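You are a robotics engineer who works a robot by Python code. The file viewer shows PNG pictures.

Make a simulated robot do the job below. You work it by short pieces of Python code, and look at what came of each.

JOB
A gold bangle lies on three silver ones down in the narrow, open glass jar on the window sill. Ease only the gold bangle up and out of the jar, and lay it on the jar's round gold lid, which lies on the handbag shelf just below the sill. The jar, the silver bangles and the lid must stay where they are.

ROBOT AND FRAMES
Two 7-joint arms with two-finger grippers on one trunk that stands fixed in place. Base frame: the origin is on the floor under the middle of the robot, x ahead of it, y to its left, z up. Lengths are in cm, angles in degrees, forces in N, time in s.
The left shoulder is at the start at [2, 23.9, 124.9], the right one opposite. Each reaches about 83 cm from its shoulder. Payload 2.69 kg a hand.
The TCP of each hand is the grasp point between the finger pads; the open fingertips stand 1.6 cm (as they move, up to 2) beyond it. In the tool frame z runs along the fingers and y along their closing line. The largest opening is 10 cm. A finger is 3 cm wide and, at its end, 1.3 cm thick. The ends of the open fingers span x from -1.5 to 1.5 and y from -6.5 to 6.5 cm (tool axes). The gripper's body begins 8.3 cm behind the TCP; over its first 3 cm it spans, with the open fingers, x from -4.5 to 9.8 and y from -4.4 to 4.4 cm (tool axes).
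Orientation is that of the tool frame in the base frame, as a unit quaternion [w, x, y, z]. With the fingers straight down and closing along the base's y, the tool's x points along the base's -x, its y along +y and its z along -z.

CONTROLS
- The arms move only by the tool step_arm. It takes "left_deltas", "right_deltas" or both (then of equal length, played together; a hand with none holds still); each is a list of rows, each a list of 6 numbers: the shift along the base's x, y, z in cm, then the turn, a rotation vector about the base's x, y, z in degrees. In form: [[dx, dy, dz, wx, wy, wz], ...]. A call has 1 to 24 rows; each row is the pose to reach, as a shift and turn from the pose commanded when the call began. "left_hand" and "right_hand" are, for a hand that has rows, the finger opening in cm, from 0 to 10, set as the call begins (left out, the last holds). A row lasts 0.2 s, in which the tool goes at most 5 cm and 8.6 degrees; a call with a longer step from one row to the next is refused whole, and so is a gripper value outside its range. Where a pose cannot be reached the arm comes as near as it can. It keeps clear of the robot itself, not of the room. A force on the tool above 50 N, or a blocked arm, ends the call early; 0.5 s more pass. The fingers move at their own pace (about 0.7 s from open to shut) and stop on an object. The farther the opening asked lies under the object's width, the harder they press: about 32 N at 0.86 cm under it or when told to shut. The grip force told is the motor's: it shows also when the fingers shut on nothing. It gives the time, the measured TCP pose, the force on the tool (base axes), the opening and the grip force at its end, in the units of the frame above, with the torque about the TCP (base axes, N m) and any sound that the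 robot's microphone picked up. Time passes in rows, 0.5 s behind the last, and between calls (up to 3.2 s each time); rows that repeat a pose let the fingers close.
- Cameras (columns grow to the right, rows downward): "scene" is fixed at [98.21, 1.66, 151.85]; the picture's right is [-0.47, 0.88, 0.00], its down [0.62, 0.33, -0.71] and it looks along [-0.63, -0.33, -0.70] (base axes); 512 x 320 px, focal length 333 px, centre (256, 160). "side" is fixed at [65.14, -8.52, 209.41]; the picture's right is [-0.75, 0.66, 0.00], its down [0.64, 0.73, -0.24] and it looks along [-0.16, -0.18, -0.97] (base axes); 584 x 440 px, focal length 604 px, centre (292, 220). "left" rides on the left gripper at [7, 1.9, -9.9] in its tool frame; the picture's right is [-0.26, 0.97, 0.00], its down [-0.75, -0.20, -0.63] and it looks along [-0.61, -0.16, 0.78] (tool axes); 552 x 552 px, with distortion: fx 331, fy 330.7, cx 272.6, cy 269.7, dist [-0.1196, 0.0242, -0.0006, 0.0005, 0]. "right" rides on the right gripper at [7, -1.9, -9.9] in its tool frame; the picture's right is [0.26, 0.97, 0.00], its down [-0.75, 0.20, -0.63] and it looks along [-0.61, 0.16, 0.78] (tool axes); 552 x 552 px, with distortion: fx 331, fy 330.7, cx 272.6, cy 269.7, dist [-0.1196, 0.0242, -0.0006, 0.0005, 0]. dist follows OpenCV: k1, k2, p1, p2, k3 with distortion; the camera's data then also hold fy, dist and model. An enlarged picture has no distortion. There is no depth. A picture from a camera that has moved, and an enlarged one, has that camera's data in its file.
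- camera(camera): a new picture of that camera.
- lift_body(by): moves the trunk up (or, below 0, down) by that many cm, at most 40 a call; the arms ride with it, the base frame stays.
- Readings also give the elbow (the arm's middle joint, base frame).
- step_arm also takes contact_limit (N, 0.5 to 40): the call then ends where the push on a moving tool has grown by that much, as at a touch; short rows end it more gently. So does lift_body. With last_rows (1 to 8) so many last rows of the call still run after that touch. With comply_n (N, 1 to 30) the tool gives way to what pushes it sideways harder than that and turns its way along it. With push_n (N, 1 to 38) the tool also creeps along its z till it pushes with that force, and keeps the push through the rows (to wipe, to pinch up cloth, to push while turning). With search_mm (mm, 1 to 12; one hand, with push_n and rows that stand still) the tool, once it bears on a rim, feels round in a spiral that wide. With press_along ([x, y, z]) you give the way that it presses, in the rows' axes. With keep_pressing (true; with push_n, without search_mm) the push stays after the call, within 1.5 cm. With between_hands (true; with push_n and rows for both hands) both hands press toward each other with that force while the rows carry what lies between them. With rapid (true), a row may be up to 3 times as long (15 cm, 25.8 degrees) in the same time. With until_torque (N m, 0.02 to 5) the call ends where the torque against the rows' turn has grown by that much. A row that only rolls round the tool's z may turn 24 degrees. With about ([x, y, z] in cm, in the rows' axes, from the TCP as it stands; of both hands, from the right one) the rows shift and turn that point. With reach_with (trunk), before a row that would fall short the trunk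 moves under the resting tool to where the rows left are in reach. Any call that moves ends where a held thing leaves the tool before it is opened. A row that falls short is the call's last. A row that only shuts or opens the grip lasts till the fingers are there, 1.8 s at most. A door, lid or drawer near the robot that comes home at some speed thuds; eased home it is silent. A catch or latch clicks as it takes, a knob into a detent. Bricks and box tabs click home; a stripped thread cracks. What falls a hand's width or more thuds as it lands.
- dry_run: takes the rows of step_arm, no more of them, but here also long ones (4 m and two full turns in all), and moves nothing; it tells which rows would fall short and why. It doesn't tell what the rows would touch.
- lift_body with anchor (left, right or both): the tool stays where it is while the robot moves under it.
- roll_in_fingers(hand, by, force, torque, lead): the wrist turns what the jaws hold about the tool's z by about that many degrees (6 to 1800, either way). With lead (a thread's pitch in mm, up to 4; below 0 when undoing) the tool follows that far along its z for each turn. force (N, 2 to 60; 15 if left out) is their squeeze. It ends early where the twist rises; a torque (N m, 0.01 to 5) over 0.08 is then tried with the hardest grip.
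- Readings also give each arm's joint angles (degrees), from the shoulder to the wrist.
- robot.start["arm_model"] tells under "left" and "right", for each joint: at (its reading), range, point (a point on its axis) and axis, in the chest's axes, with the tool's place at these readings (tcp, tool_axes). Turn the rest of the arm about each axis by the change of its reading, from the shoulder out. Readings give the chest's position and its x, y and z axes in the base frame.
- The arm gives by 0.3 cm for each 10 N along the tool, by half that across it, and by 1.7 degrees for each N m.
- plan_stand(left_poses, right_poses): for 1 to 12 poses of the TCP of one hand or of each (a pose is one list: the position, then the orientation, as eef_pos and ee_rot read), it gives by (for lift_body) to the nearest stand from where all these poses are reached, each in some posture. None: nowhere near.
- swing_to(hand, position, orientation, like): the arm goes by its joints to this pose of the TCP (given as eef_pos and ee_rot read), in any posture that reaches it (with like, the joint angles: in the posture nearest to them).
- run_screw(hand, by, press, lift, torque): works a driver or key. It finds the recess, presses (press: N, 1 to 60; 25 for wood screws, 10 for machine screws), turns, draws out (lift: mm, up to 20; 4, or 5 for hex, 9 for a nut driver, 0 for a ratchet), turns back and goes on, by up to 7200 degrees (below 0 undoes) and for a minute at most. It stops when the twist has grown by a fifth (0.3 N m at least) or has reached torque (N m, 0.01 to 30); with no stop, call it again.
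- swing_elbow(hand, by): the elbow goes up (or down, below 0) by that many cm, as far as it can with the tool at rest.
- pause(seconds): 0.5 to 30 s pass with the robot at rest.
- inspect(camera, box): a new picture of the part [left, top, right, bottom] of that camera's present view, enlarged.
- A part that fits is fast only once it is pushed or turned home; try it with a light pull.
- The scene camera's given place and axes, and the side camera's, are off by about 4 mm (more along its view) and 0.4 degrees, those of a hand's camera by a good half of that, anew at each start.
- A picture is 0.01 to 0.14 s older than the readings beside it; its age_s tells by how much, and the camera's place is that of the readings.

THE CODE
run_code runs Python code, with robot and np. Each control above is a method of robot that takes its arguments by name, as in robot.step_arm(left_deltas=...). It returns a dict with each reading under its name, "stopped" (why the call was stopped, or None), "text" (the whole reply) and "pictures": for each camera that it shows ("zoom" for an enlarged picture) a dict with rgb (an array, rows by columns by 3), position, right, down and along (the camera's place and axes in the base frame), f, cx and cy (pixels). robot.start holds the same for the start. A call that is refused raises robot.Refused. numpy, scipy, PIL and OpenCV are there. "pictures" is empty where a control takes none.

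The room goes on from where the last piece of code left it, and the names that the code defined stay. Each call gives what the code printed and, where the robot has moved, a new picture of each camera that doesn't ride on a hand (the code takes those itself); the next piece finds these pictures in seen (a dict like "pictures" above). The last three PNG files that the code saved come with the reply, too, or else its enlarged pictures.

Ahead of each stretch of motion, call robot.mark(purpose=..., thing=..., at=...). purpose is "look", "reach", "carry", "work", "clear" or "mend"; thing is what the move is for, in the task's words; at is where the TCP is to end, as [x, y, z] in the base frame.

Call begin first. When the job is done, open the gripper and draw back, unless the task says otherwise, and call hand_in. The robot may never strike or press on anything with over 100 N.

Request:
begin()

```text
The code runs in /workdir/runs/start0.
t: 0.0
left_eef_pos: [43.02, -2.9, 111.9]
left_ee_rot: [-0.001, -0.001, 1.0, 0.001]
left_force: [0.4, -0.5, 0.2]
left_ft_torque: [-0.04, -0.03, -0.01]
left_grip_width: 10.0
left_finger_force: 0.1
left_joint angles: [141.2, -10.0, 40.0, 90.7, -22.3, -54.3, 51.1]
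left_elbow: [23.38, 16.35, 148.24]
right_eef_pos: [29.84, -39.51, 116.78]
right_ee_rot: [-0.01, 0.0, 1.0, 0.002]
right_force: [0.3, -0.7, 0.2]
right_ft_torque: [-0.04, 0.01, 0.01]
right_grip_width: 10.03
right_finger_force: 0.1
right_joint angles: [171.9, 0.3, -33.1, 127.4, 5.9, -46.0, -37.0]
right_elbow: [8.74, -25.74, 156.61]
trunk travel left (down, up): [-47.6, 21.4]
chest position: [2.16, 0.0, 124.93]
chest axes: [[0.9999, 0.0, -0.0172], [0.0, 1.0, 0.0], [0.0172, 0.0, 0.9999]]
at 0 s; pictures: scene, side
```

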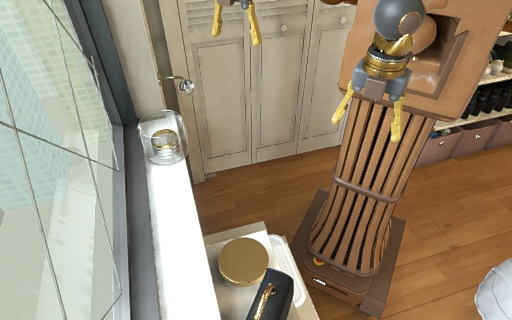

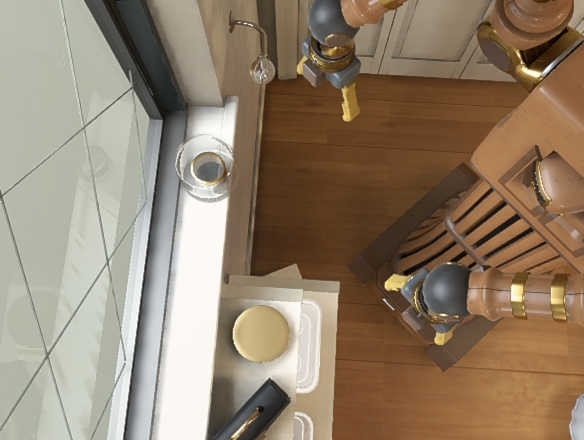

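```python
from PIL import Image
import json
print({k:(v if k not in('pictures','text') else None) for k,v in robot.start.items()})
def sv(p,n): Image.fromarray(np.array(p['rgb']).astype(np.uint8)).save(n)
def meta(p): return {k:v for k,v in p.items() if k!='rgb'}
for c in robot.start['pictures']: print(c, meta(robot.start['pictures'][c]))
z1=robot.inspect(camera='scene',box=[125,100,205,180])['pictures']['zoom']; sv(z1,'z1.png'); print(meta(z1), z1['rgb'].shape)
z2=robot.inspect(camera='side',box=[165,122,255,212])['pictures']['zoom']; sv(z2,'z2.png'); print(meta(z2), z2['rgb'].shape)
```

```text
{'stopped': None, 'text': None, 't': 0.0, 'left_eef_pos': [43.02, -2.9, 111.9], 'left_ee_rot': [-0.001, -0.001, 1.0, 0.001], 'left_force': [0.4, -0.5, 0.2], 'left_ft_torque': [-0.04, -0.03, -0.01], 'left_grip_width': 10.0, 'left_finger_force': 0.1, 'left_joint angles': [141.2, -10.0, 40.0, 90.7, -22.3, -54.3, 51.1], 'left_elbow': [23.38, 16.35, 148.24], 'right_eef_pos': [29.84, -39.51, 116.78], 'right_ee_rot': [-0.01, 0.0, 1.0, 0.002], 'right_force': [0.3, -0.7, 0.2], 'right_ft_torque': [-0.04, 0.01, 0.01], 'right_grip_width': 10.03, 'right_finger_force': 0.1, 'right_joint angles': [171.9, 0.3, -33.1, 127.4, 5.9, -46.0, -37.0], 'right_elbow': [8.74, -25.74, 156.61], 'trunk travel left (down, up)': [-47.6, 21.4], 'chest position': [2.16, 0.0, 124.93], 'chest axes': [[0.9999, 0.0, -0.0172], [0.0, 1.0, 0.0], [0.0172, 0.0, 0.9999]], 'pictures': None, 'arm_model': {'left': {'at': [141.24, -10.05, 39.97, 90.69, -22.34, -54.32, 51.07], 'range': [[-66.0, 170.0], [-23.0, 147.0], [-147.0, 147.0], [2.0, 144.0], [-164.0, 164.0], [-115.0, 115.0], [-172.0, 172.0]], 'point': [[-0.15, 16.99, 0.04], [-0.15, 23.89, 0.04], [5.68, 22.2, 7.57], [20.88, 16.39, 23.48], [27.73, 9.85, 20.36], [38.45, -2.91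, 8.88], [38.64, -2.89, 3.39]], 'axis': [[0.0, -1.0, 0.0], [-0.7904, 0.0, 0.6125], [-0.6031, 0.1744, -0.7783], [0.5896, 0.7547, -0.2878], [-0.5299, 0.6304, 0.5673], [-0.7771, -0.6289, -0.0271], [-0.0332, -0.002, 0.9994]], 'slides': [False, False, False, False, False, False, False], 'tcp': [39.13, -2.86, -11.61], 'tool_axes': [[-0.9994, -0.0006, -0.0332], [-0.0007, 1.0, 0.002], [0.0332, 0.002, -0.9994]]}, 'right': {'at': [171.91, 0.35, -33.11, 127.39, 5.9, -46.01, -36.96], 'range': [[-66.0, 170.0], [-23.0, 147.0], [-147.0, 147.0], [2.0, 144.0], [-164.0, 164.0], [-115.0, 115.0], [-172.0, 172.0]], 'point': [[-0.15, -16.97, 0.04], [-0.15, -23.87, 0.04], [1.04, -23.93, 9.64], [6.29, -25.68, 31.72], [13.64, -30.78, 27.31], [25.48, -39.48, 13.4], [25.57, -39.46, 7.9]], 'axis': [[0.0, -1.0, 0.0], [0.9923, 0.0, -0.1236], [0.1236, -0.006, 0.9923], [0.5426, 0.8376, -0.0625], [0.5851, -0.4303, -0.6874], [-0.6017, -0.7986, -0.0122], [0.0151, 0.0039, -0.9999]], 'slides': [False, False, False, False, False, False, False], 'tcp': [25.79, -39.4, -7.1], 'tool_axes': [[-0.9999, 0.0007, -0.0151], [0.0006, 1.0, 0.0039], [0.0151, 0.0039, -0.9999]]}}}
scene {'position': array([ 98.21,   1.66, 151.85]), 'right': array([-0.4677,  0.8839,  0.    ]), 'down': array([ 0.6215,  0.3289, -0.7111]), 'along': array([-0.6285, -0.3326, -0.7031]), 'f': 332.7, 'cx': 256.0, 'cy': 160.0, 'age_s': 0.02}
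right {'position': array([ 22.94, -41.36, 126.69]), 'right': array([-0.2587,  0.9659,  0.0089]), 'down': array([0.7617, 0.1984, 0.6168]), 'along': array([ 0.594 ,  0.1663, -0.7871]), 'f': 331.0, 'cx': 272.6, 'cy': 269.7, 'fy': 330.7, 'dist': array([-0.1196,  0.0242, -0.0006,  0.0005,  0.    ]), 'model': 'radial', 'age_s': 0.031}
left {'position': array([ 36.04,  -0.98, 121.64]), 'right': array([0.2576, 0.9662, 0.0026]), 'down': array([ 0.7517, -0.202 ,  0.6278]), 'along': array([ 0.6071, -0.1597, -0.7784]), 'f': 331.0, 'cx': 272.6, 'cy': 269.7, 'fy': 330.7, 'dist': array([-0.1196,  0.0242, -0.0006,  0.0005,  0.    ]), 'model': 'radial', 'age_s': 0.023}
side {'position': array([ 65.14,  -8.52, 209.41]), 'right': array([-0.7516,  0.6597,  0.    ]), 'down': array([ 0.64  ,  0.7292, -0.2423]), 'along': array([-0.1598, -0.1821, -0.9702]), 'f': 604.4, 'cx': 292.0, 'cy': 220.0, 'age_s': 0.047}
{'position': array([ 98.21,   1.66, 151.85]), 'right': array([-0.4677,  0.8839,  0.    ]), 'down': array([ 0.6215,  0.3289, -0.7111]), 'along': array([-0.6285, -0.3326, -0.7031]), 'f': 1331.0, 'cx': 620.0, 'cy': 240.0, 'age_s': 0.02} (320, 512, 3)
{'position': array([ 65.14,  -8.52, 209.41]), 'right': array([-0.7516,  0.6597,  0.    ]), 'down': array([ 0.64  ,  0.7292, -0.2423]), 'along': array([-0.1598, -0.1821, -0.9702]), 'f': 2955.1, 'cx': 692.9, 'cy': 479.1, 'age_s': 0.047} (440, 584, 3)
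at 0 s; pictures: z1.png, z2.png
```

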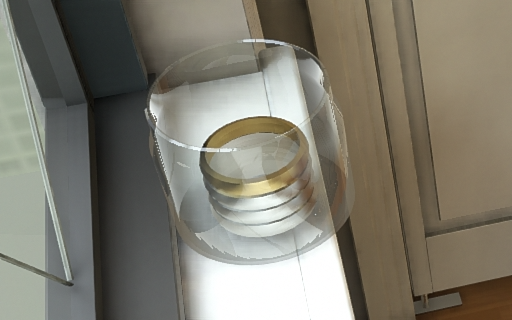

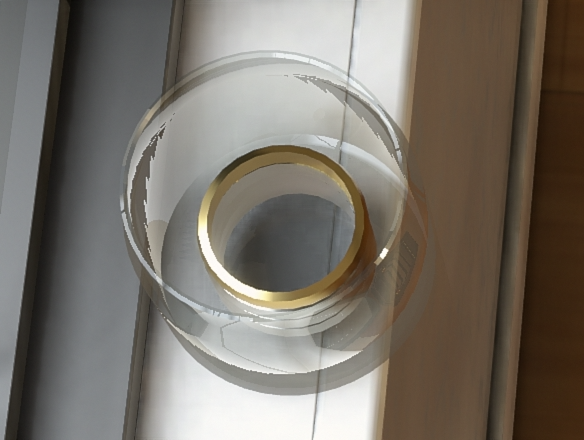

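```python
z3=robot.inspect(camera='scene',box=[195,220,305,300])['pictures']['zoom']; sv(z3,'z3.png'); print(meta(z3))
z4=robot.inspect(camera='side',box=[205,285,325,385])['pictures']['zoom']; sv(z4,'z4.png'); print(meta(z4))
r=robot.start['pictures']
Image.fromarray(np.hstack([r['left']['rgb'],r['right']['rgb']])).save('h.png')
```

```text
{'position': array([ 98.21,   1.66, 151.85]), 'right': array([-0.4677,  0.8839,  0.    ]), 'down': array([ 0.6215,  0.3289, -0.7111]), 'along': array([-0.6285, -0.3326, -0.7031]), 'f': 1331.0, 'cx': 280.0, 'cy': -240.0, 'age_s': 0.02}
{'position': array([ 65.14,  -8.52, 209.41]), 'right': array([-0.7516,  0.6597,  0.    ]), 'down': array([ 0.64  ,  0.7292, -0.2423]), 'along': array([-0.1598, -0.1821, -0.9702]), 'f': 2659.6, 'cx': 410.8, 'cy': -286.0, 'age_s': 0.047}
at 0 s; pictures: z3.png, z4.png, h.png
```

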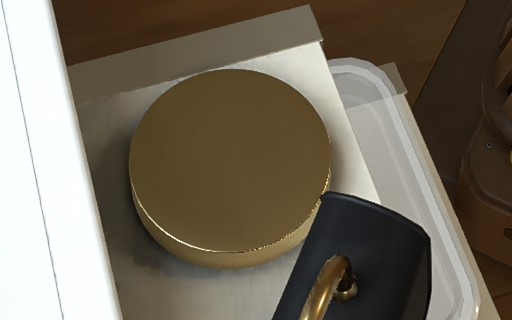

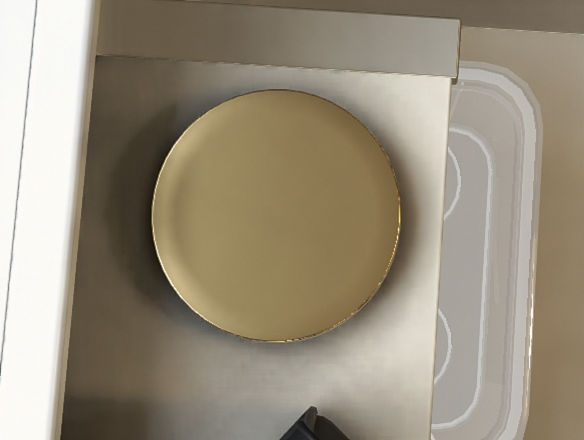

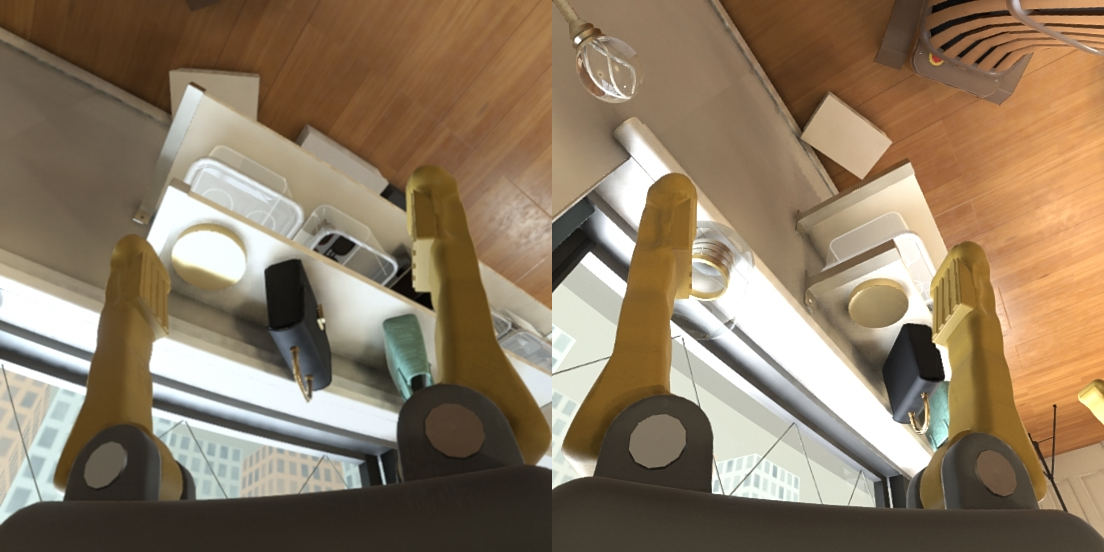

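```python
import cv2
from scipy.optimize import least_squares
from scipy.spatial.transform import Rotation as Rot
def ray(p,u,v):
    if 'dist' in p and p.get('dist') is not None:
        K=np.array([[p['f'],0,p['cx']],[0,p.get('fy',p['f']),p['cy']],[0,0,1.]])
        x,y=cv2.undistortPoints(np.array([[[u,v]]],float),K,np.array(p['dist'],float))[0,0]
    else: x,y=(u-p['cx'])/p['f'],(v-p['cy'])/p['f']
    d=x*np.array(p['right'])+y*np.array(p['down'])+np.array(p['along']); return np.array(p['position'],float),d/np.linalg.norm(d)
def proj(p,P):
    P=np.atleast_2d(P)-p['position']; X=np.stack([P@p['right'],P@p['down'],P@p['along']],1)
    x=X[:,0]/X[:,2]; y=X[:,1]/X[:,2]
    if 'dist' in p and p.get('dist') is not None:
        k1,k2,p1,p2,k3=p['dist']; r2=x*x+y*y; s=1+k1*r2+k2*r2*r2
        x,y=x*s+2*p1*x*y+p2*(r2+2*x*x), y*s+p1*(r2+2*y*y)+2*p2*x*y
    return np.stack([x*p['f']+p['cx'],y*p.get('fy',p['f'])+p['cy']],1)
def tri(*obs):
    A=np.zeros((3,3));b=np.zeros(3);rs=[]
    for p,u,v in obs:
        o,d=ray(p,u,v);M=np.eye(3)-np.outer(d,d);A+=M;b+=M@o;rs.append((o,M))
    X=np.linalg.solve(A,b); return X,[round(float(np.linalg.norm(M@(X-o))),2) for o,M in rs]
def onz(p,u,v,z):
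    o,d=ray(p,u,v); return o+d*(z-o[2])/d[2]
def fitc(obs,x0):
    def res(x):
        return [np.linalg.norm(onz(p,u,v,x[2])[:2]-x[:2])-x[3] for p,pts in obs for u,v in pts]
    s=least_squares(res,x0); return s.x.round(2),np.round(s.fun,2)
print('gold',tri((z1,254,152),(z2,281,224)))
print('rim',tri((z1,238,95),(z2,265,186)))
print('lid',tri((z3,229,160),(z4,276,215)))
rim=[(z1,[(146,108),(165,66),(205,46),(250,39),(300,47),(328,72),(331,92),(200,148),(230,151),(165,135)]),(z2,[(120,190),(135,120),(200,64),(270,50),(350,76),(408,180),(385,255),(250,320),(160,285)])]
print(fitc(rim,[50,-40,100,5]))
gold=[(z1,[(200,160),(215,131),(240,119),(266,116),(295,124),(308,145)]),(z2,[(197,225),(215,172),(280,145),(340,168),(364,222),(340,281),(280,307),(222,285)])]
print(fitc(gold,[50,-40,100,3]))
lid=[(z3,[(129,165),(150,105),(228,68),(300,98),(331,165),(305,222),(228,252),(160,228)]),(z4,[(152,215),(185,127),(277,89),(365,127),(401,215),(365,304),(277,342),(185,302)])]
print(fitc(lid,[50,-10,80,6]))
```

```text
gold (array([ 52.09524769, -48.95096234,  96.03887976]), [0.22, 0.22])
rim (array([ 52.14544752, -48.95236991, 100.69311873]), [0.26, 0.26])
lid (array([ 65.15406498, -18.77186886,  80.65929869]), [0.38, 0.38])
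(array([ 52.16, -48.91, 101.02,   5.56]), array([ 0.14,  0.34,  0.12, -0.14, -0.24, -0.22, -0.09, -0.08,  0.03,
       -0.01, -0.23, -0.05, -0.07, -0.04,  0.06,  0.28,  0.26,  0.01,
       -0.06]))
(array([ 52.72, -46.88, 101.27,   3.34]), array([ 2.45,  0.11, -1.53, -2.01, -0.27,  1.85, -0.19,  0.04,  0.  ,
       -0.02, -0.05, -0.08, -0.11, -0.2 ]))
(array([ 65.1 , -18.78,  81.06,   5.88]), array([ 0.3 ,  0.32,  0.07, -0.49, -0.33, -0.23, -0.12,  0.12, -0.32,
       -0.22, -0.13,  0.13,  0.39,  0.42,  0.22, -0.11]))
at 0 s; pictures: none, as the robot has not moved
```

```python
print(fitc(gold,[52,-49,95.5,3.3]))
z5=robot.inspect(camera='right',box=[100,205,240,345])['pictures']['zoom']; sv(z5,'z5.png'); print(meta(z5))
z6=robot.inspect(camera='scene',box=[135,118,195,162])['pictures']['zoom']; print(meta(z6))
Image.fromarray(z6['rgb']).resize((1536,960),Image.LANCZOS).save('z6.png')
z7=robot.inspect(camera='side',box=[175,135,245,205])['pictures']['zoom']; print(meta(z7))
Image.fromarray(z7['rgb']).resize((1168,880),Image.LANCZOS).save('z7.png')
```

```text
(array([ 52.18, -48.79,  96.39,   3.41]), array([ 0.17,  0.19,  0.09, -0.06, -0.22, -0.24, -0.26, -0.06, -0.03,
        0.08,  0.16,  0.19,  0.1 , -0.12]))
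{'position': array([ 22.94, -41.36, 126.69]), 'right': array([-0.2587,  0.9659,  0.0089]), 'down': array([0.7617, 0.1984, 0.6168]), 'along': array([ 0.594 ,  0.1663, -0.7871]), 'f': 1241.8, 'cx': 674.5, 'cy': 254.5, 'age_s': 0.031}
{'position': array([ 98.21,   1.66, 151.85]), 'right': array([-0.4677,  0.8839,  0.    ]), 'down': array([ 0.6215,  0.3289, -0.7111]), 'along': array([-0.6285, -0.3326, -0.7031]), 'f': 2419.9, 'cx': 917.8, 'cy': 305.5, 'age_s': 0.02}
{'position': array([ 65.14,  -8.52, 209.41]), 'right': array([-0.7516,  0.6597,  0.    ]), 'down': array([ 0.64  ,  0.7292, -0.2423]), 'along': array([-0.1598, -0.1821, -0.9702]), 'f': 3799.4, 'cx': 807.4, 'cy': 534.3, 'age_s': 0.047}
at 0 s; pictures: z5.png, z6.png, z7.png
```

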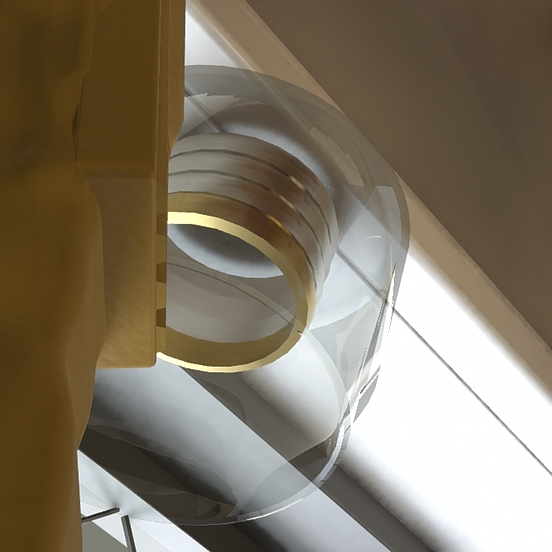

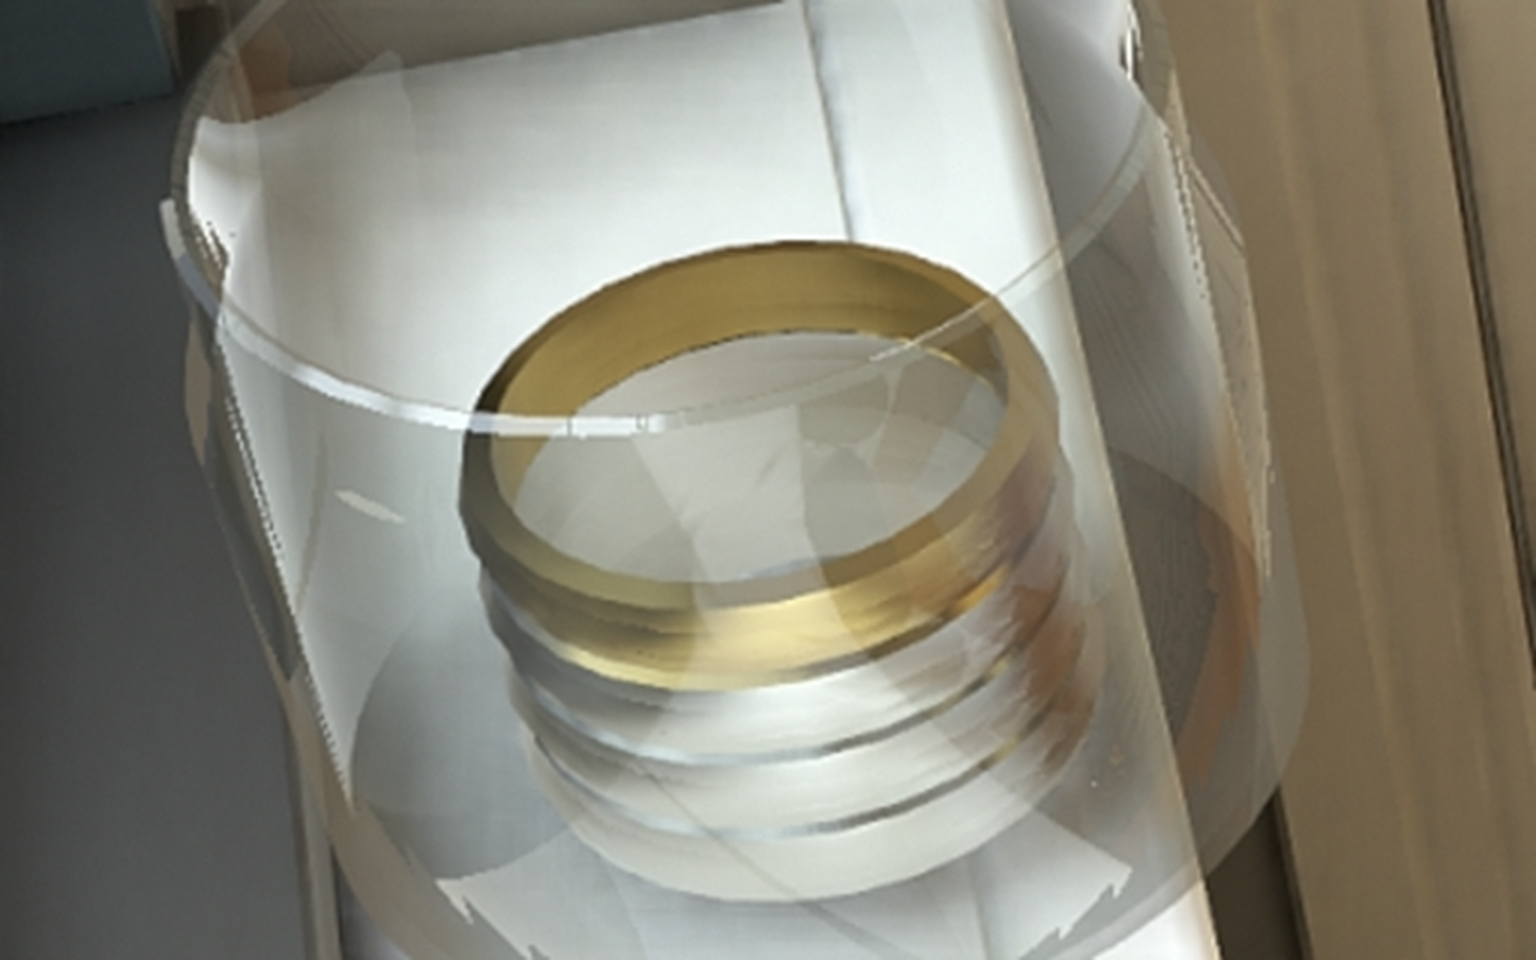

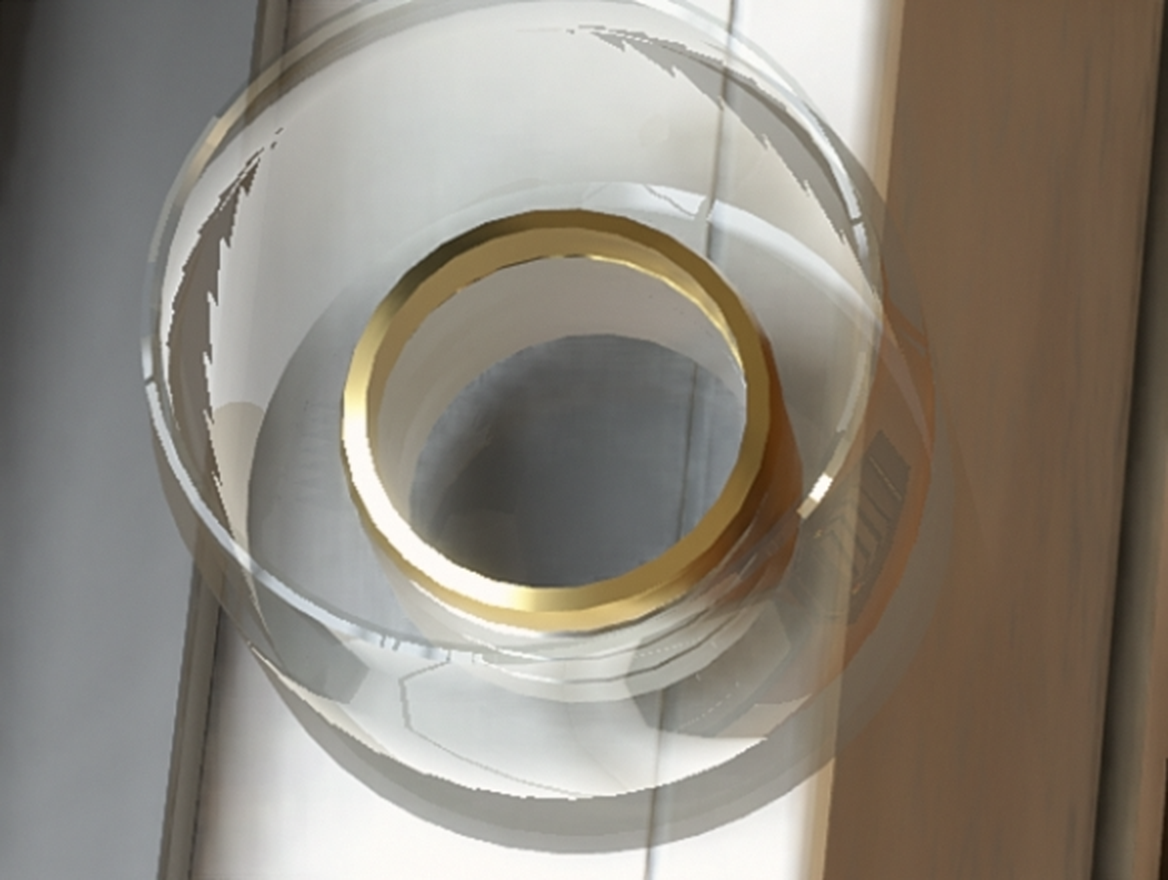

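```python
a=robot.inspect(camera='scene',box=[320,75,420,150])['pictures']['zoom']; print(meta(a)); Image.fromarray(a['rgb']).resize((1536,960),Image.LANCZOS).save('a.png')
b=robot.inspect(camera='scene',box=[200,0,280,50])['pictures']['zoom']; print(meta(b)); Image.fromarray(b['rgb']).resize((1536,960),Image.LANCZOS).save('b.png')
c=robot.inspect(camera='side',box=[290,40,380,130])['pictures']['zoom']; print(meta(c)); Image.fromarray(c['rgb']).resize((1168,880),Image.LANCZOS).save('c.png')
```

```text
{'position': array([ 98.21,   1.66, 151.85]), 'right': array([-0.4677,  0.8839,  0.    ]), 'down': array([ 0.6215,  0.3289, -0.7111]), 'along': array([-0.6285, -0.3326, -0.7031]), 'f': 1419.7, 'cx': -230.4, 'cy': 362.7, 'age_s': 0.02}
{'position': array([ 98.21,   1.66, 151.85]), 'right': array([-0.4677,  0.8839,  0.    ]), 'down': array([ 0.6215,  0.3289, -0.7111]), 'along': array([-0.6285, -0.3326, -0.7031]), 'f': 2129.5, 'cx': 358.4, 'cy': 1024.0, 'age_s': 0.02}
{'position': array([ 65.14,  -8.52, 209.41]), 'right': array([-0.7516,  0.6597,  0.    ]), 'down': array([ 0.64  ,  0.7292, -0.2423]), 'along': array([-0.1598, -0.1821, -0.9702]), 'f': 2955.1, 'cx': 81.8, 'cy': 880.0, 'age_s': 0.047}
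at 0 s; pictures: a.png, b.png, c.png
```

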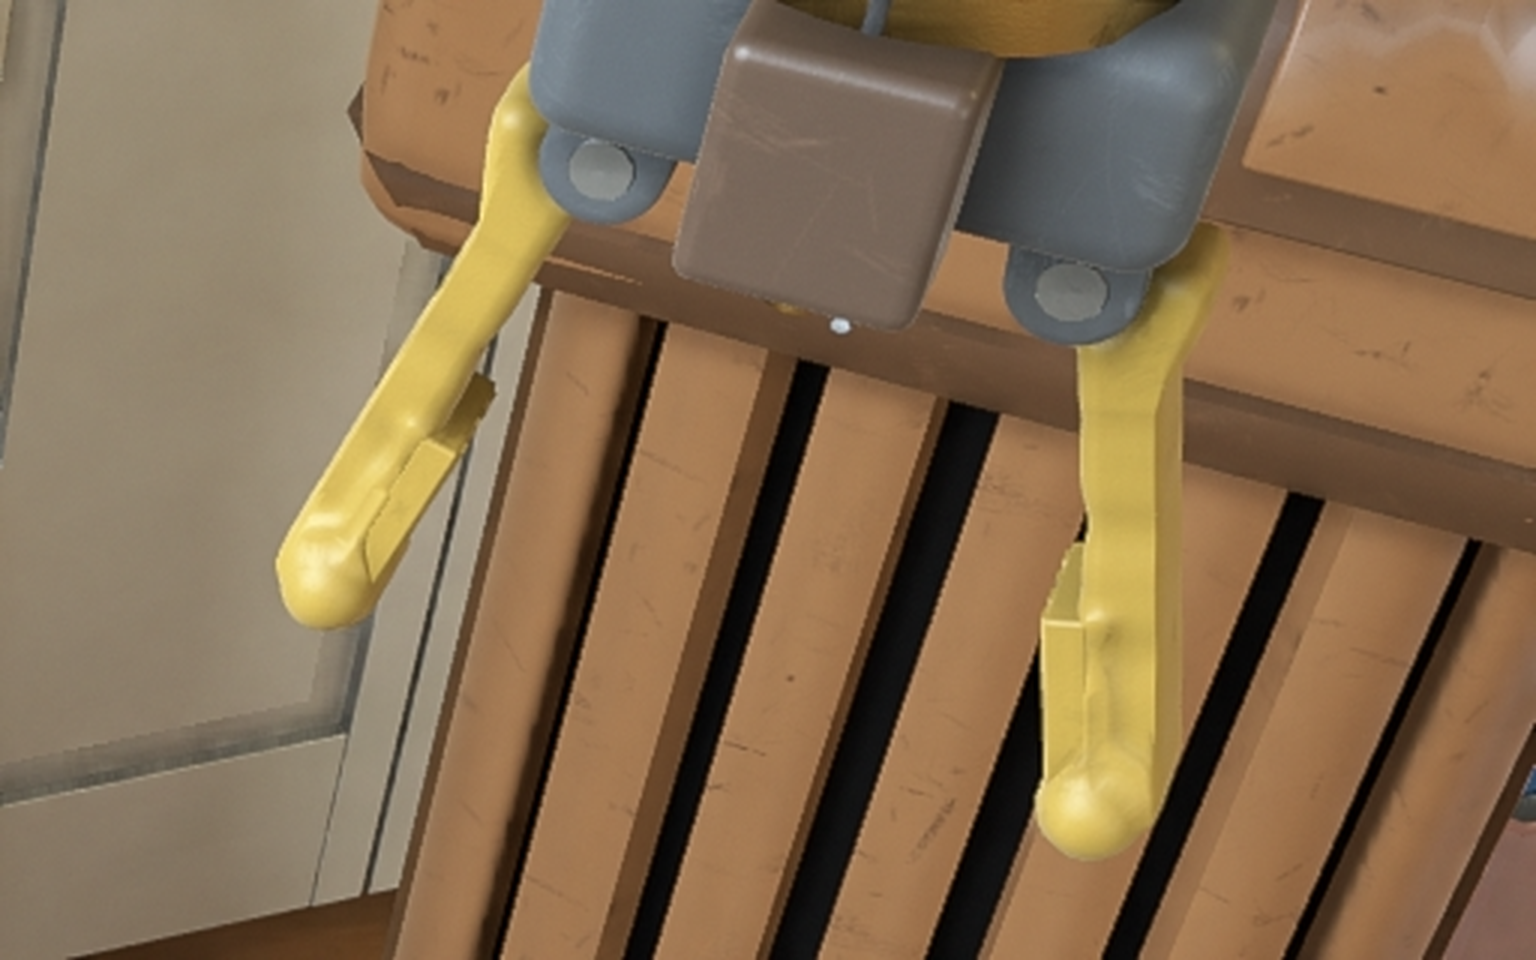

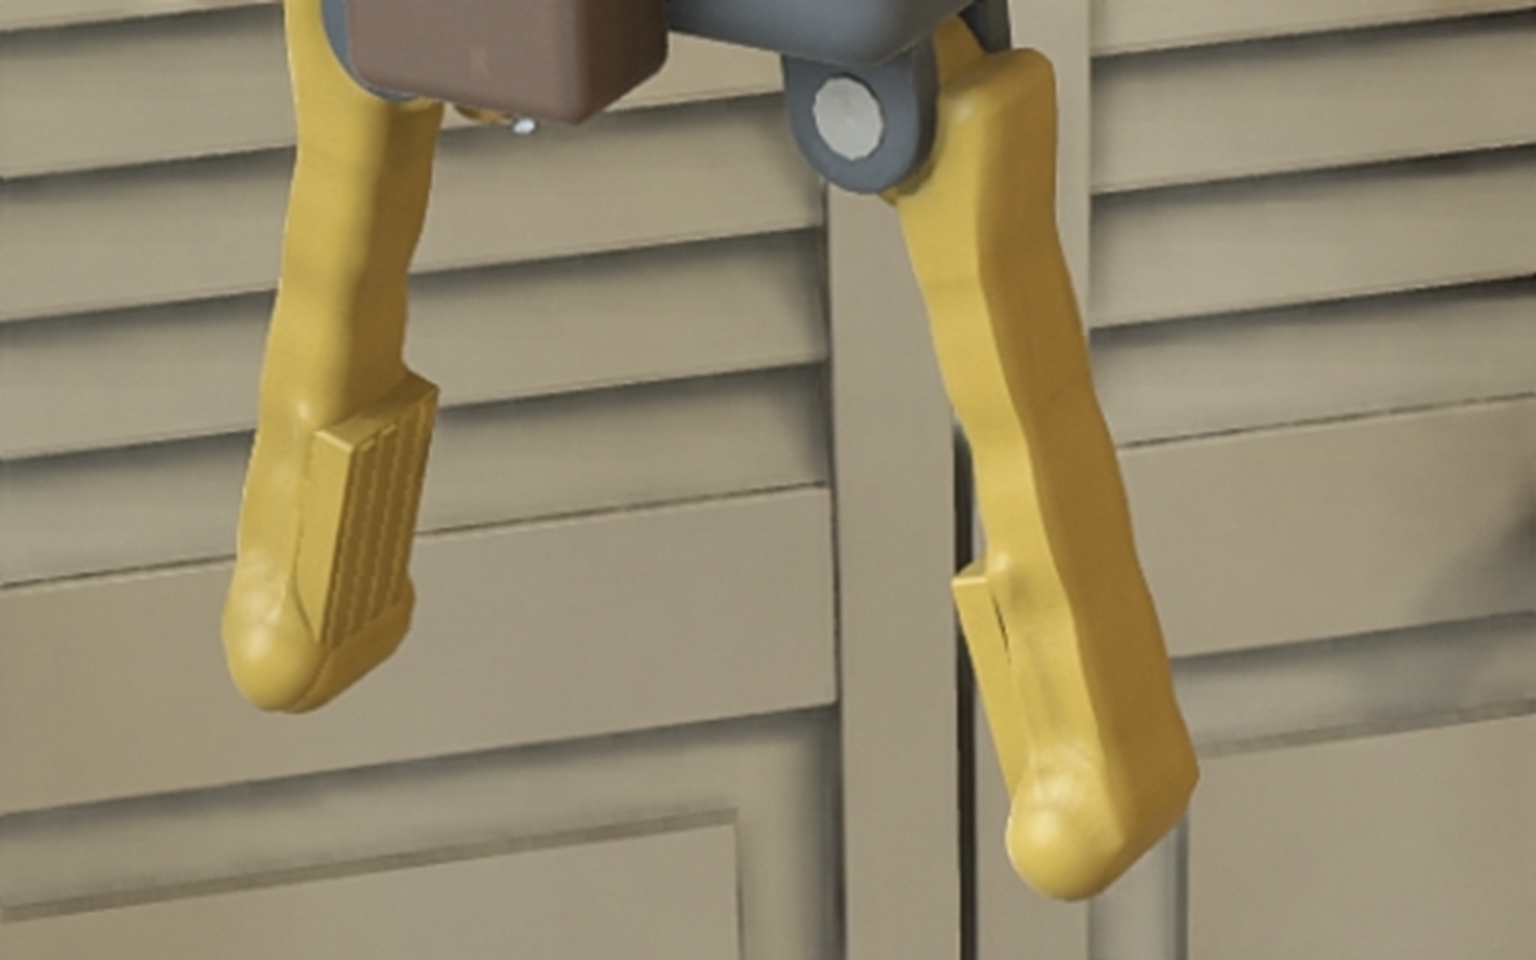

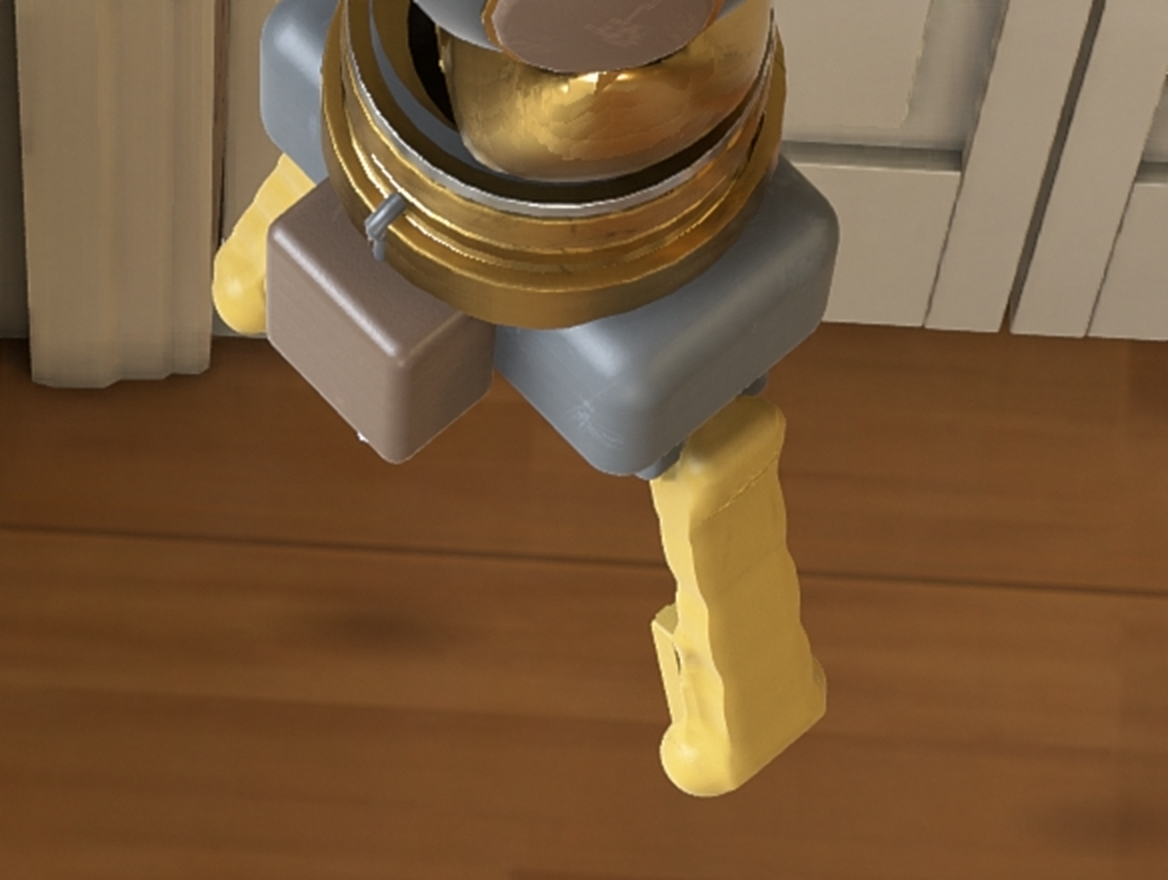

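```python
S=robot.start['pictures']; sc,sd,L0,R0=S['scene'],S['side'],S['left'],S['right']
print('bulb',tri((sc,186,86),(sd,262,70),(R0,609-552,68)))
print('lid',tri((z3,229,160),(z4,276,215),(L0,209,257),(R0,879-552,304)))
for uv in [(235,110),(226,220),(217,335),(210,430)]: print('sill edge',onz(sd,*uv,91).round(1))
for uv in [(186,120),(172,270),(160,430)]: print('sill back',onz(sd,*uv,91).round(1))
print('bag corner',tri((sc,270,268),(sd,271,378)), tri((sc,293,279),(sd,291,401)))
def quat(R): 
    q=R.as_quat(); return [float(q[3]),float(q[0]),float(q[1]),float(q[2])]
def rot(q): return Rot.from_quat([q[1],q[2],q[3],q[0]])
Rd=rot([0,0,1,0])
for yaw in (-45,-20,0):
    R=Rot.from_euler('z',yaw,degrees=True)*Rd
    print(yaw, robot.plan_stand(right_poses=[[52.2,-48.9,97]+quat(R),[52.2,-48.9,107]+quat(R),[65.1,-18.8,83]+quat(R)])['text'])
    print(yaw, robot.plan_stand(right_poses=[[65.1,-18.8,83]+quat(R)])['text'])
p0=np.array(robot.start['right_eef_pos'])
print(robot.dry_run(right_deltas=[list(np.array(p)-p0)+[0,0,-30] for p in ([52.2,-48.9,107],[52.2,-48.9,97],[52.2,-48.9,107],[65.1,-18.8,100],[65.1,-18.8,83])])['text'])
```

```text
bulb (array([ 29.97797649, -58.22177073,  96.08177071]), [0.5, 0.39, 0.25])
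lid (array([ 64.57437415, -18.90956398,  79.08307331]), [0.65, 0.55, 0.46, 0.39])
sill edge [ 38.9 -56.7  91. ]
sill edge [ 55.7 -39.5  91. ]
sill edge [ 71.6 -23.1  91. ]
sill edge [ 83.6 -10.6  91. ]
sill back [ 48.1 -61.8  91. ]
sill back [ 70.2 -38.7  91. ]
sill back [ 90.6 -16.7  91. ]
bag corner (array([ 69.07263397, -10.39283435,  91.06157885]), [0.24, 0.24]) (array([69.06718875, -5.12547165, 91.34485379]), [0.62, 0.62])
-45 by: None
-45 by: None
-20 by: None
-20 by: None
0 by: None
0 by: None
right hand would fall short: row 4, 5 (row 4: the arm is stretched; short by 2.0 cm and 0.0 degrees; no clear posture reaches the last pose from here; with reach_with the robot looks for a place from which the rows are in reach)
at 0 s; pictures: scene, side
```

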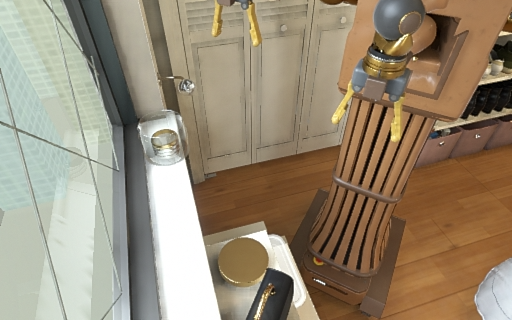

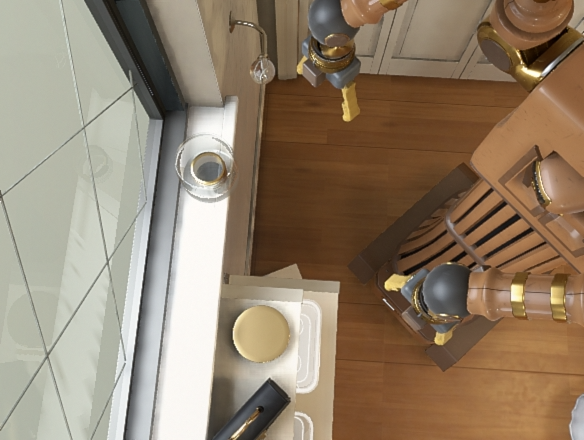

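```python
for lean in (3,5,7,9,12,15):
    R=Rot.from_euler('y',-lean,degrees=True)*Rot.from_euler('z',-20,degrees=True)*Rd
    print(lean, R.apply([0,0,1]).round(2), robot.plan_stand(right_poses=[[64.6,-18.9,82]+quat(R)])['text'], robot.plan_stand(right_poses=[[64.6,-18.9,82]+quat(R),[52.2,-48.9,97]+quat(R),[52.2,-48.9,106]+quat(R)])['text'])
z8=robot.inspect(camera='left',box=[140,170,340,370])['pictures']['zoom']; Image.fromarray(z8['rgb']).resize((1104,1104),Image.LANCZOS).save('z8.png')
z9=robot.inspect(camera='right',box=[240,235,410,405])['pictures']['zoom']; Image.fromarray(z9['rgb']).resize((1104,1104),Image.LANCZOS).save('z9.png')
```

```text
3 [ 0.05  0.   -1.  ] by: None by: None
5 [ 0.09  0.   -1.  ] by: None by: None
7 [ 0.12  0.   -0.99] by: None by: None
9 [ 0.16 -0.   -0.99] by: None by: None
12 [ 0.21 -0.   -0.98] by: -20.0 by: -20.0
15 [ 0.26  0.   -0.97] by: -20.0 by: -10.0
at 0 s; pictures: scene, side, z8.png, z9.png
```

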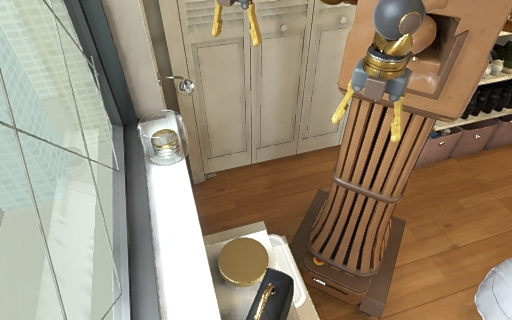

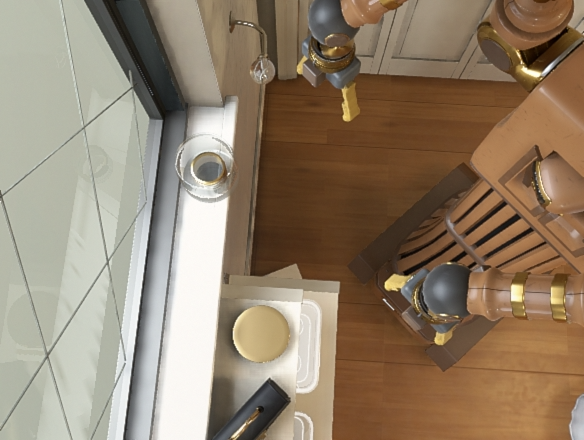

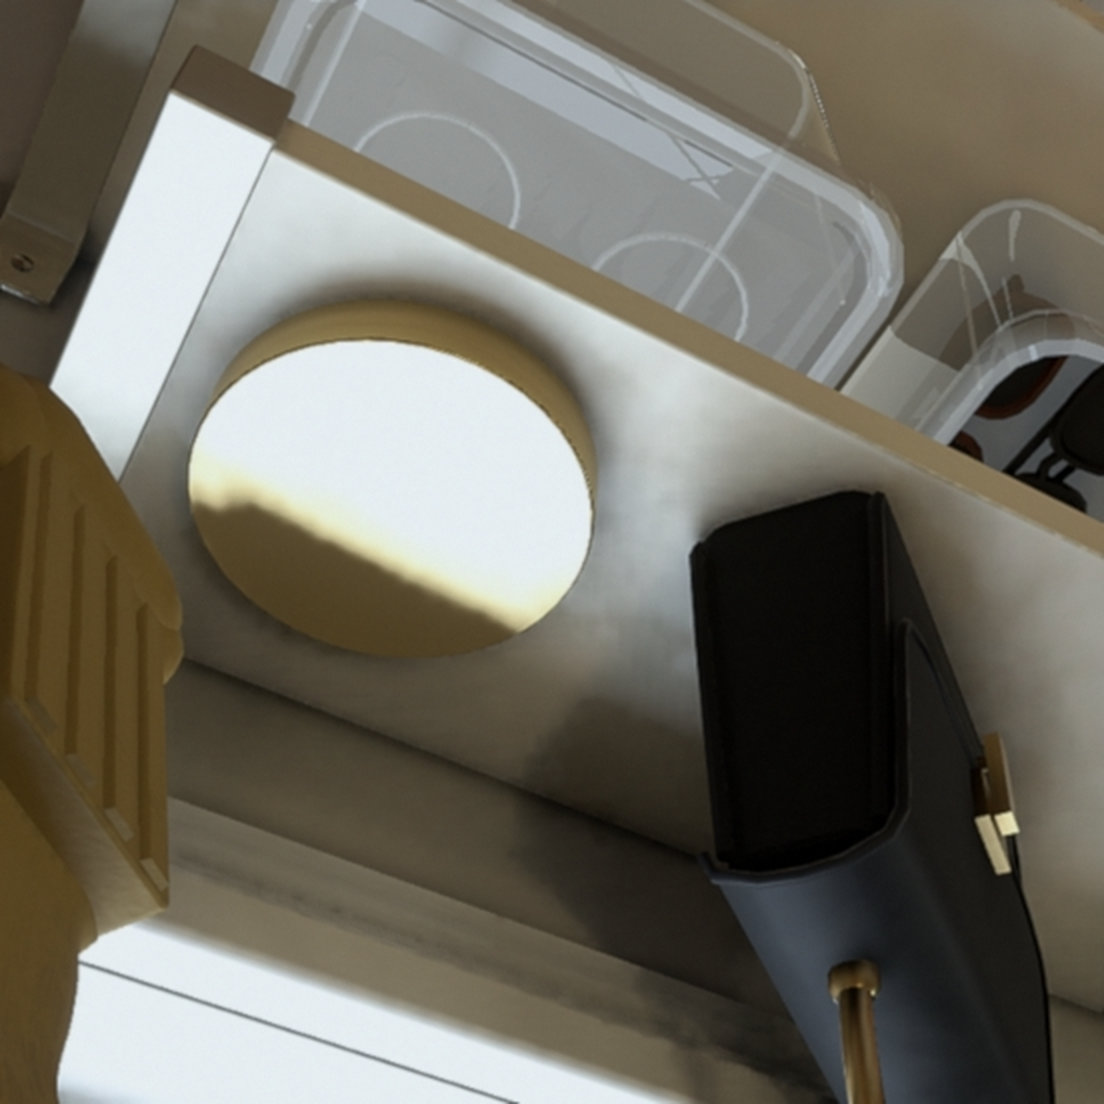

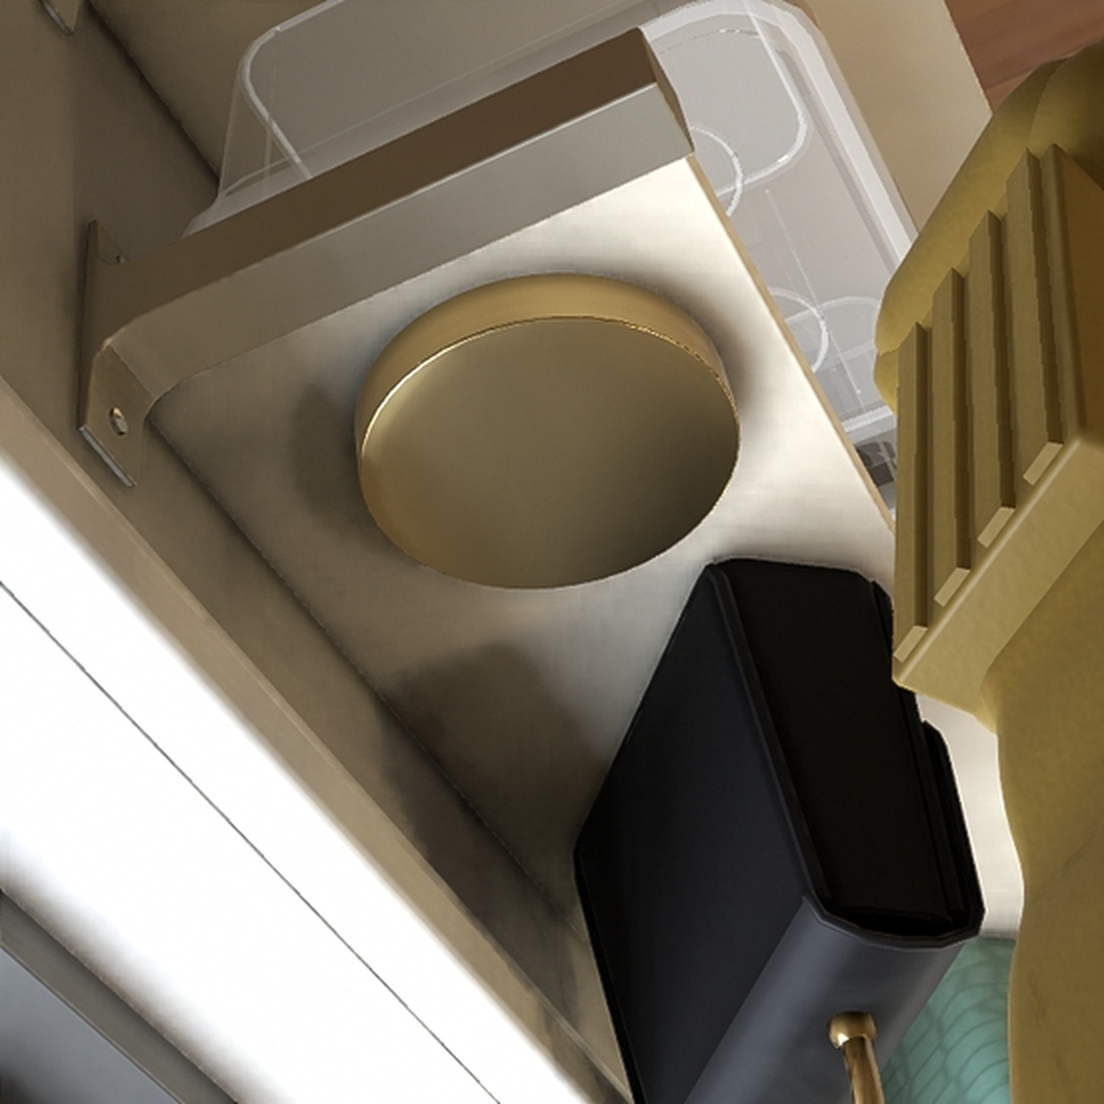

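```python
def adj(p,d):
    q=dict(p); Rr=Rot.from_rotvec(np.radians(d[3:])); q['position']=np.array(p['position'])+d[:3]
    for k in('right','down','along'): q[k]=Rr.apply(np.array(p[k]))
    return q
def sc_(pts,s): return [(u/s,v/s) for u,v in pts]
circ={
 'lid':[('scene',z3,lid[0][1]),('side',z4,lid[1][1]),('left',z8,sc_([(189,478),(230,385),(370,338),(500,382),(593,520),(540,615),(410,658),(260,605)],2)),('right',z9,sc_([(360,470),(410,372),(570,316),(690,350),(739,430),(680,535),(530,588),(410,555)],2))],
 'goldin':[('scene',z6,sc_([(492,450),(520,525),(600,570),(700,582),(800,570),(900,535),(975,470),(1008,390),(985,315),(900,260),(800,248),(700,262),(600,305),(520,380)],3)),('side',z7,sc_([(367,420),(395,315),(470,248),(565,226),(660,252),(725,315),(748,400),(720,495),(650,562),(550,588),(460,565),(395,505)],2)),('right',z5,[(170,223),(215,229),(260,254),(288,288),(295,315),(280,348),(240,364),(200,364),(165,354)])],
 'rim':[('scene',z1,rim[0][1]),('side',z2,rim[1][1])]}
pts={'bracket':[('scene',z3,(322,40)),('side',z4,(458,78)),('left',z8,(274/2,144/2)),('right',z9,(690/2,153/2))],
     'bracket2':[('scene',z3,(309,5)),('side',z4,(460,20)),('left',z8,(170/2,92/2)),('right',z9,(656/2,82/2))]}
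cams=['scene','side','left','right']
def BA():
    x0=np.r_[np.zeros(24),[64.6,-18.9,80,5.9],[52.2,-48.9,96,3.05],[52.2,-48.9,101,5.5],[53,-17,77],[51,-19,77]]
    def res(x):
        D={c:x[6*i:6*i+6] for i,c in enumerate(cams)}; r=[]
        for c in cams:
            s=1 if c in('scene','side') else .6
            r+=list(D[c][:3]/(.35*s))+list(D[c][3:]/(.3*s))
        k=24
        for n,ob in circ.items():
            C=x[k:k+4];k+=4
            for c,p,ps in ob:
                q=adj(p,D[c]); r+=[(np.linalg.norm(onz(q,u,v,C[2])[:2]-C[:2])-C[3])/.07 for u,v in ps]
        for n,ob in pts.items():
            P=x[k:k+3];k+=3
            for c,p,uv in ob:
                o,d=ray(adj(p,D[c]),*uv); r+=list(np.cross(P-o,d)/.08)
        return np.array(r)
    s=least_squares(res,x0); cov=np.sqrt(np.diag(np.linalg.inv(s.jac.T@s.jac)))
    print(s.cost); print(s.x[:24].reshape(4,6).round(2)); print(s.x[24:].round(2)); print(cov[24:].round(2)); return s.x
X=BA()
Rc=rot(robot.start['right_ee_rot'])
for lean in (0,3,5,7,9):
  for z in (100,104):
    R=Rot.from_euler('y',-lean,degrees=True)*Rd
    print(lean,z,robot.dry_run(right_deltas=[list(np.array([64.6,-18.9,z])-p0)+list((R*Rc.inv()).as_rotvec(degrees=True))])['text'])
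```

```text
36.78958417402262
[[ 0.18  0.05  0.15  0.41  0.36  0.08]
 [-0.06 -0.17 -0.31 -0.12  0.2   0.2 ]
 [ 0.02  0.06  0.14 -0.07 -0.06  0.09]
 [-0.06 -0.02 -0.08  0.01 -0.   -0.15]]
[ 64.49 -18.91  80.18   5.93  51.58 -49.28  95.92   3.    51.7  -49.27
 100.56   5.6   53.51 -18.25  78.16  51.48 -20.25  78.16]
[0.19 0.17 0.29 0.02 0.19 0.2  0.24 0.02 0.19 0.2  0.24 0.02 0.18 0.17
 0.31 0.18 0.18 0.31]
0 100 right hand would fall short: row 1 (row 1: the arm is stretched; short by 0.5 cm and 0.0 degrees; no clear posture reaches the last pose from here; it does with the tool turned by [0.0, -15.0, 0.0] degrees about the base axes; with reach_with the robot looks for a place from which the rows are in reach)
0 104 every row is in reach
3 100 every row is in reach
3 104 every row is in reach
5 100 every row is in reach
5 104 every row is in reach
7 100 every row is in reach
7 104 every row is in reach
9 100 every row is in reach
9 104 every row is in reach
at 0 s; pictures: scene, side
```

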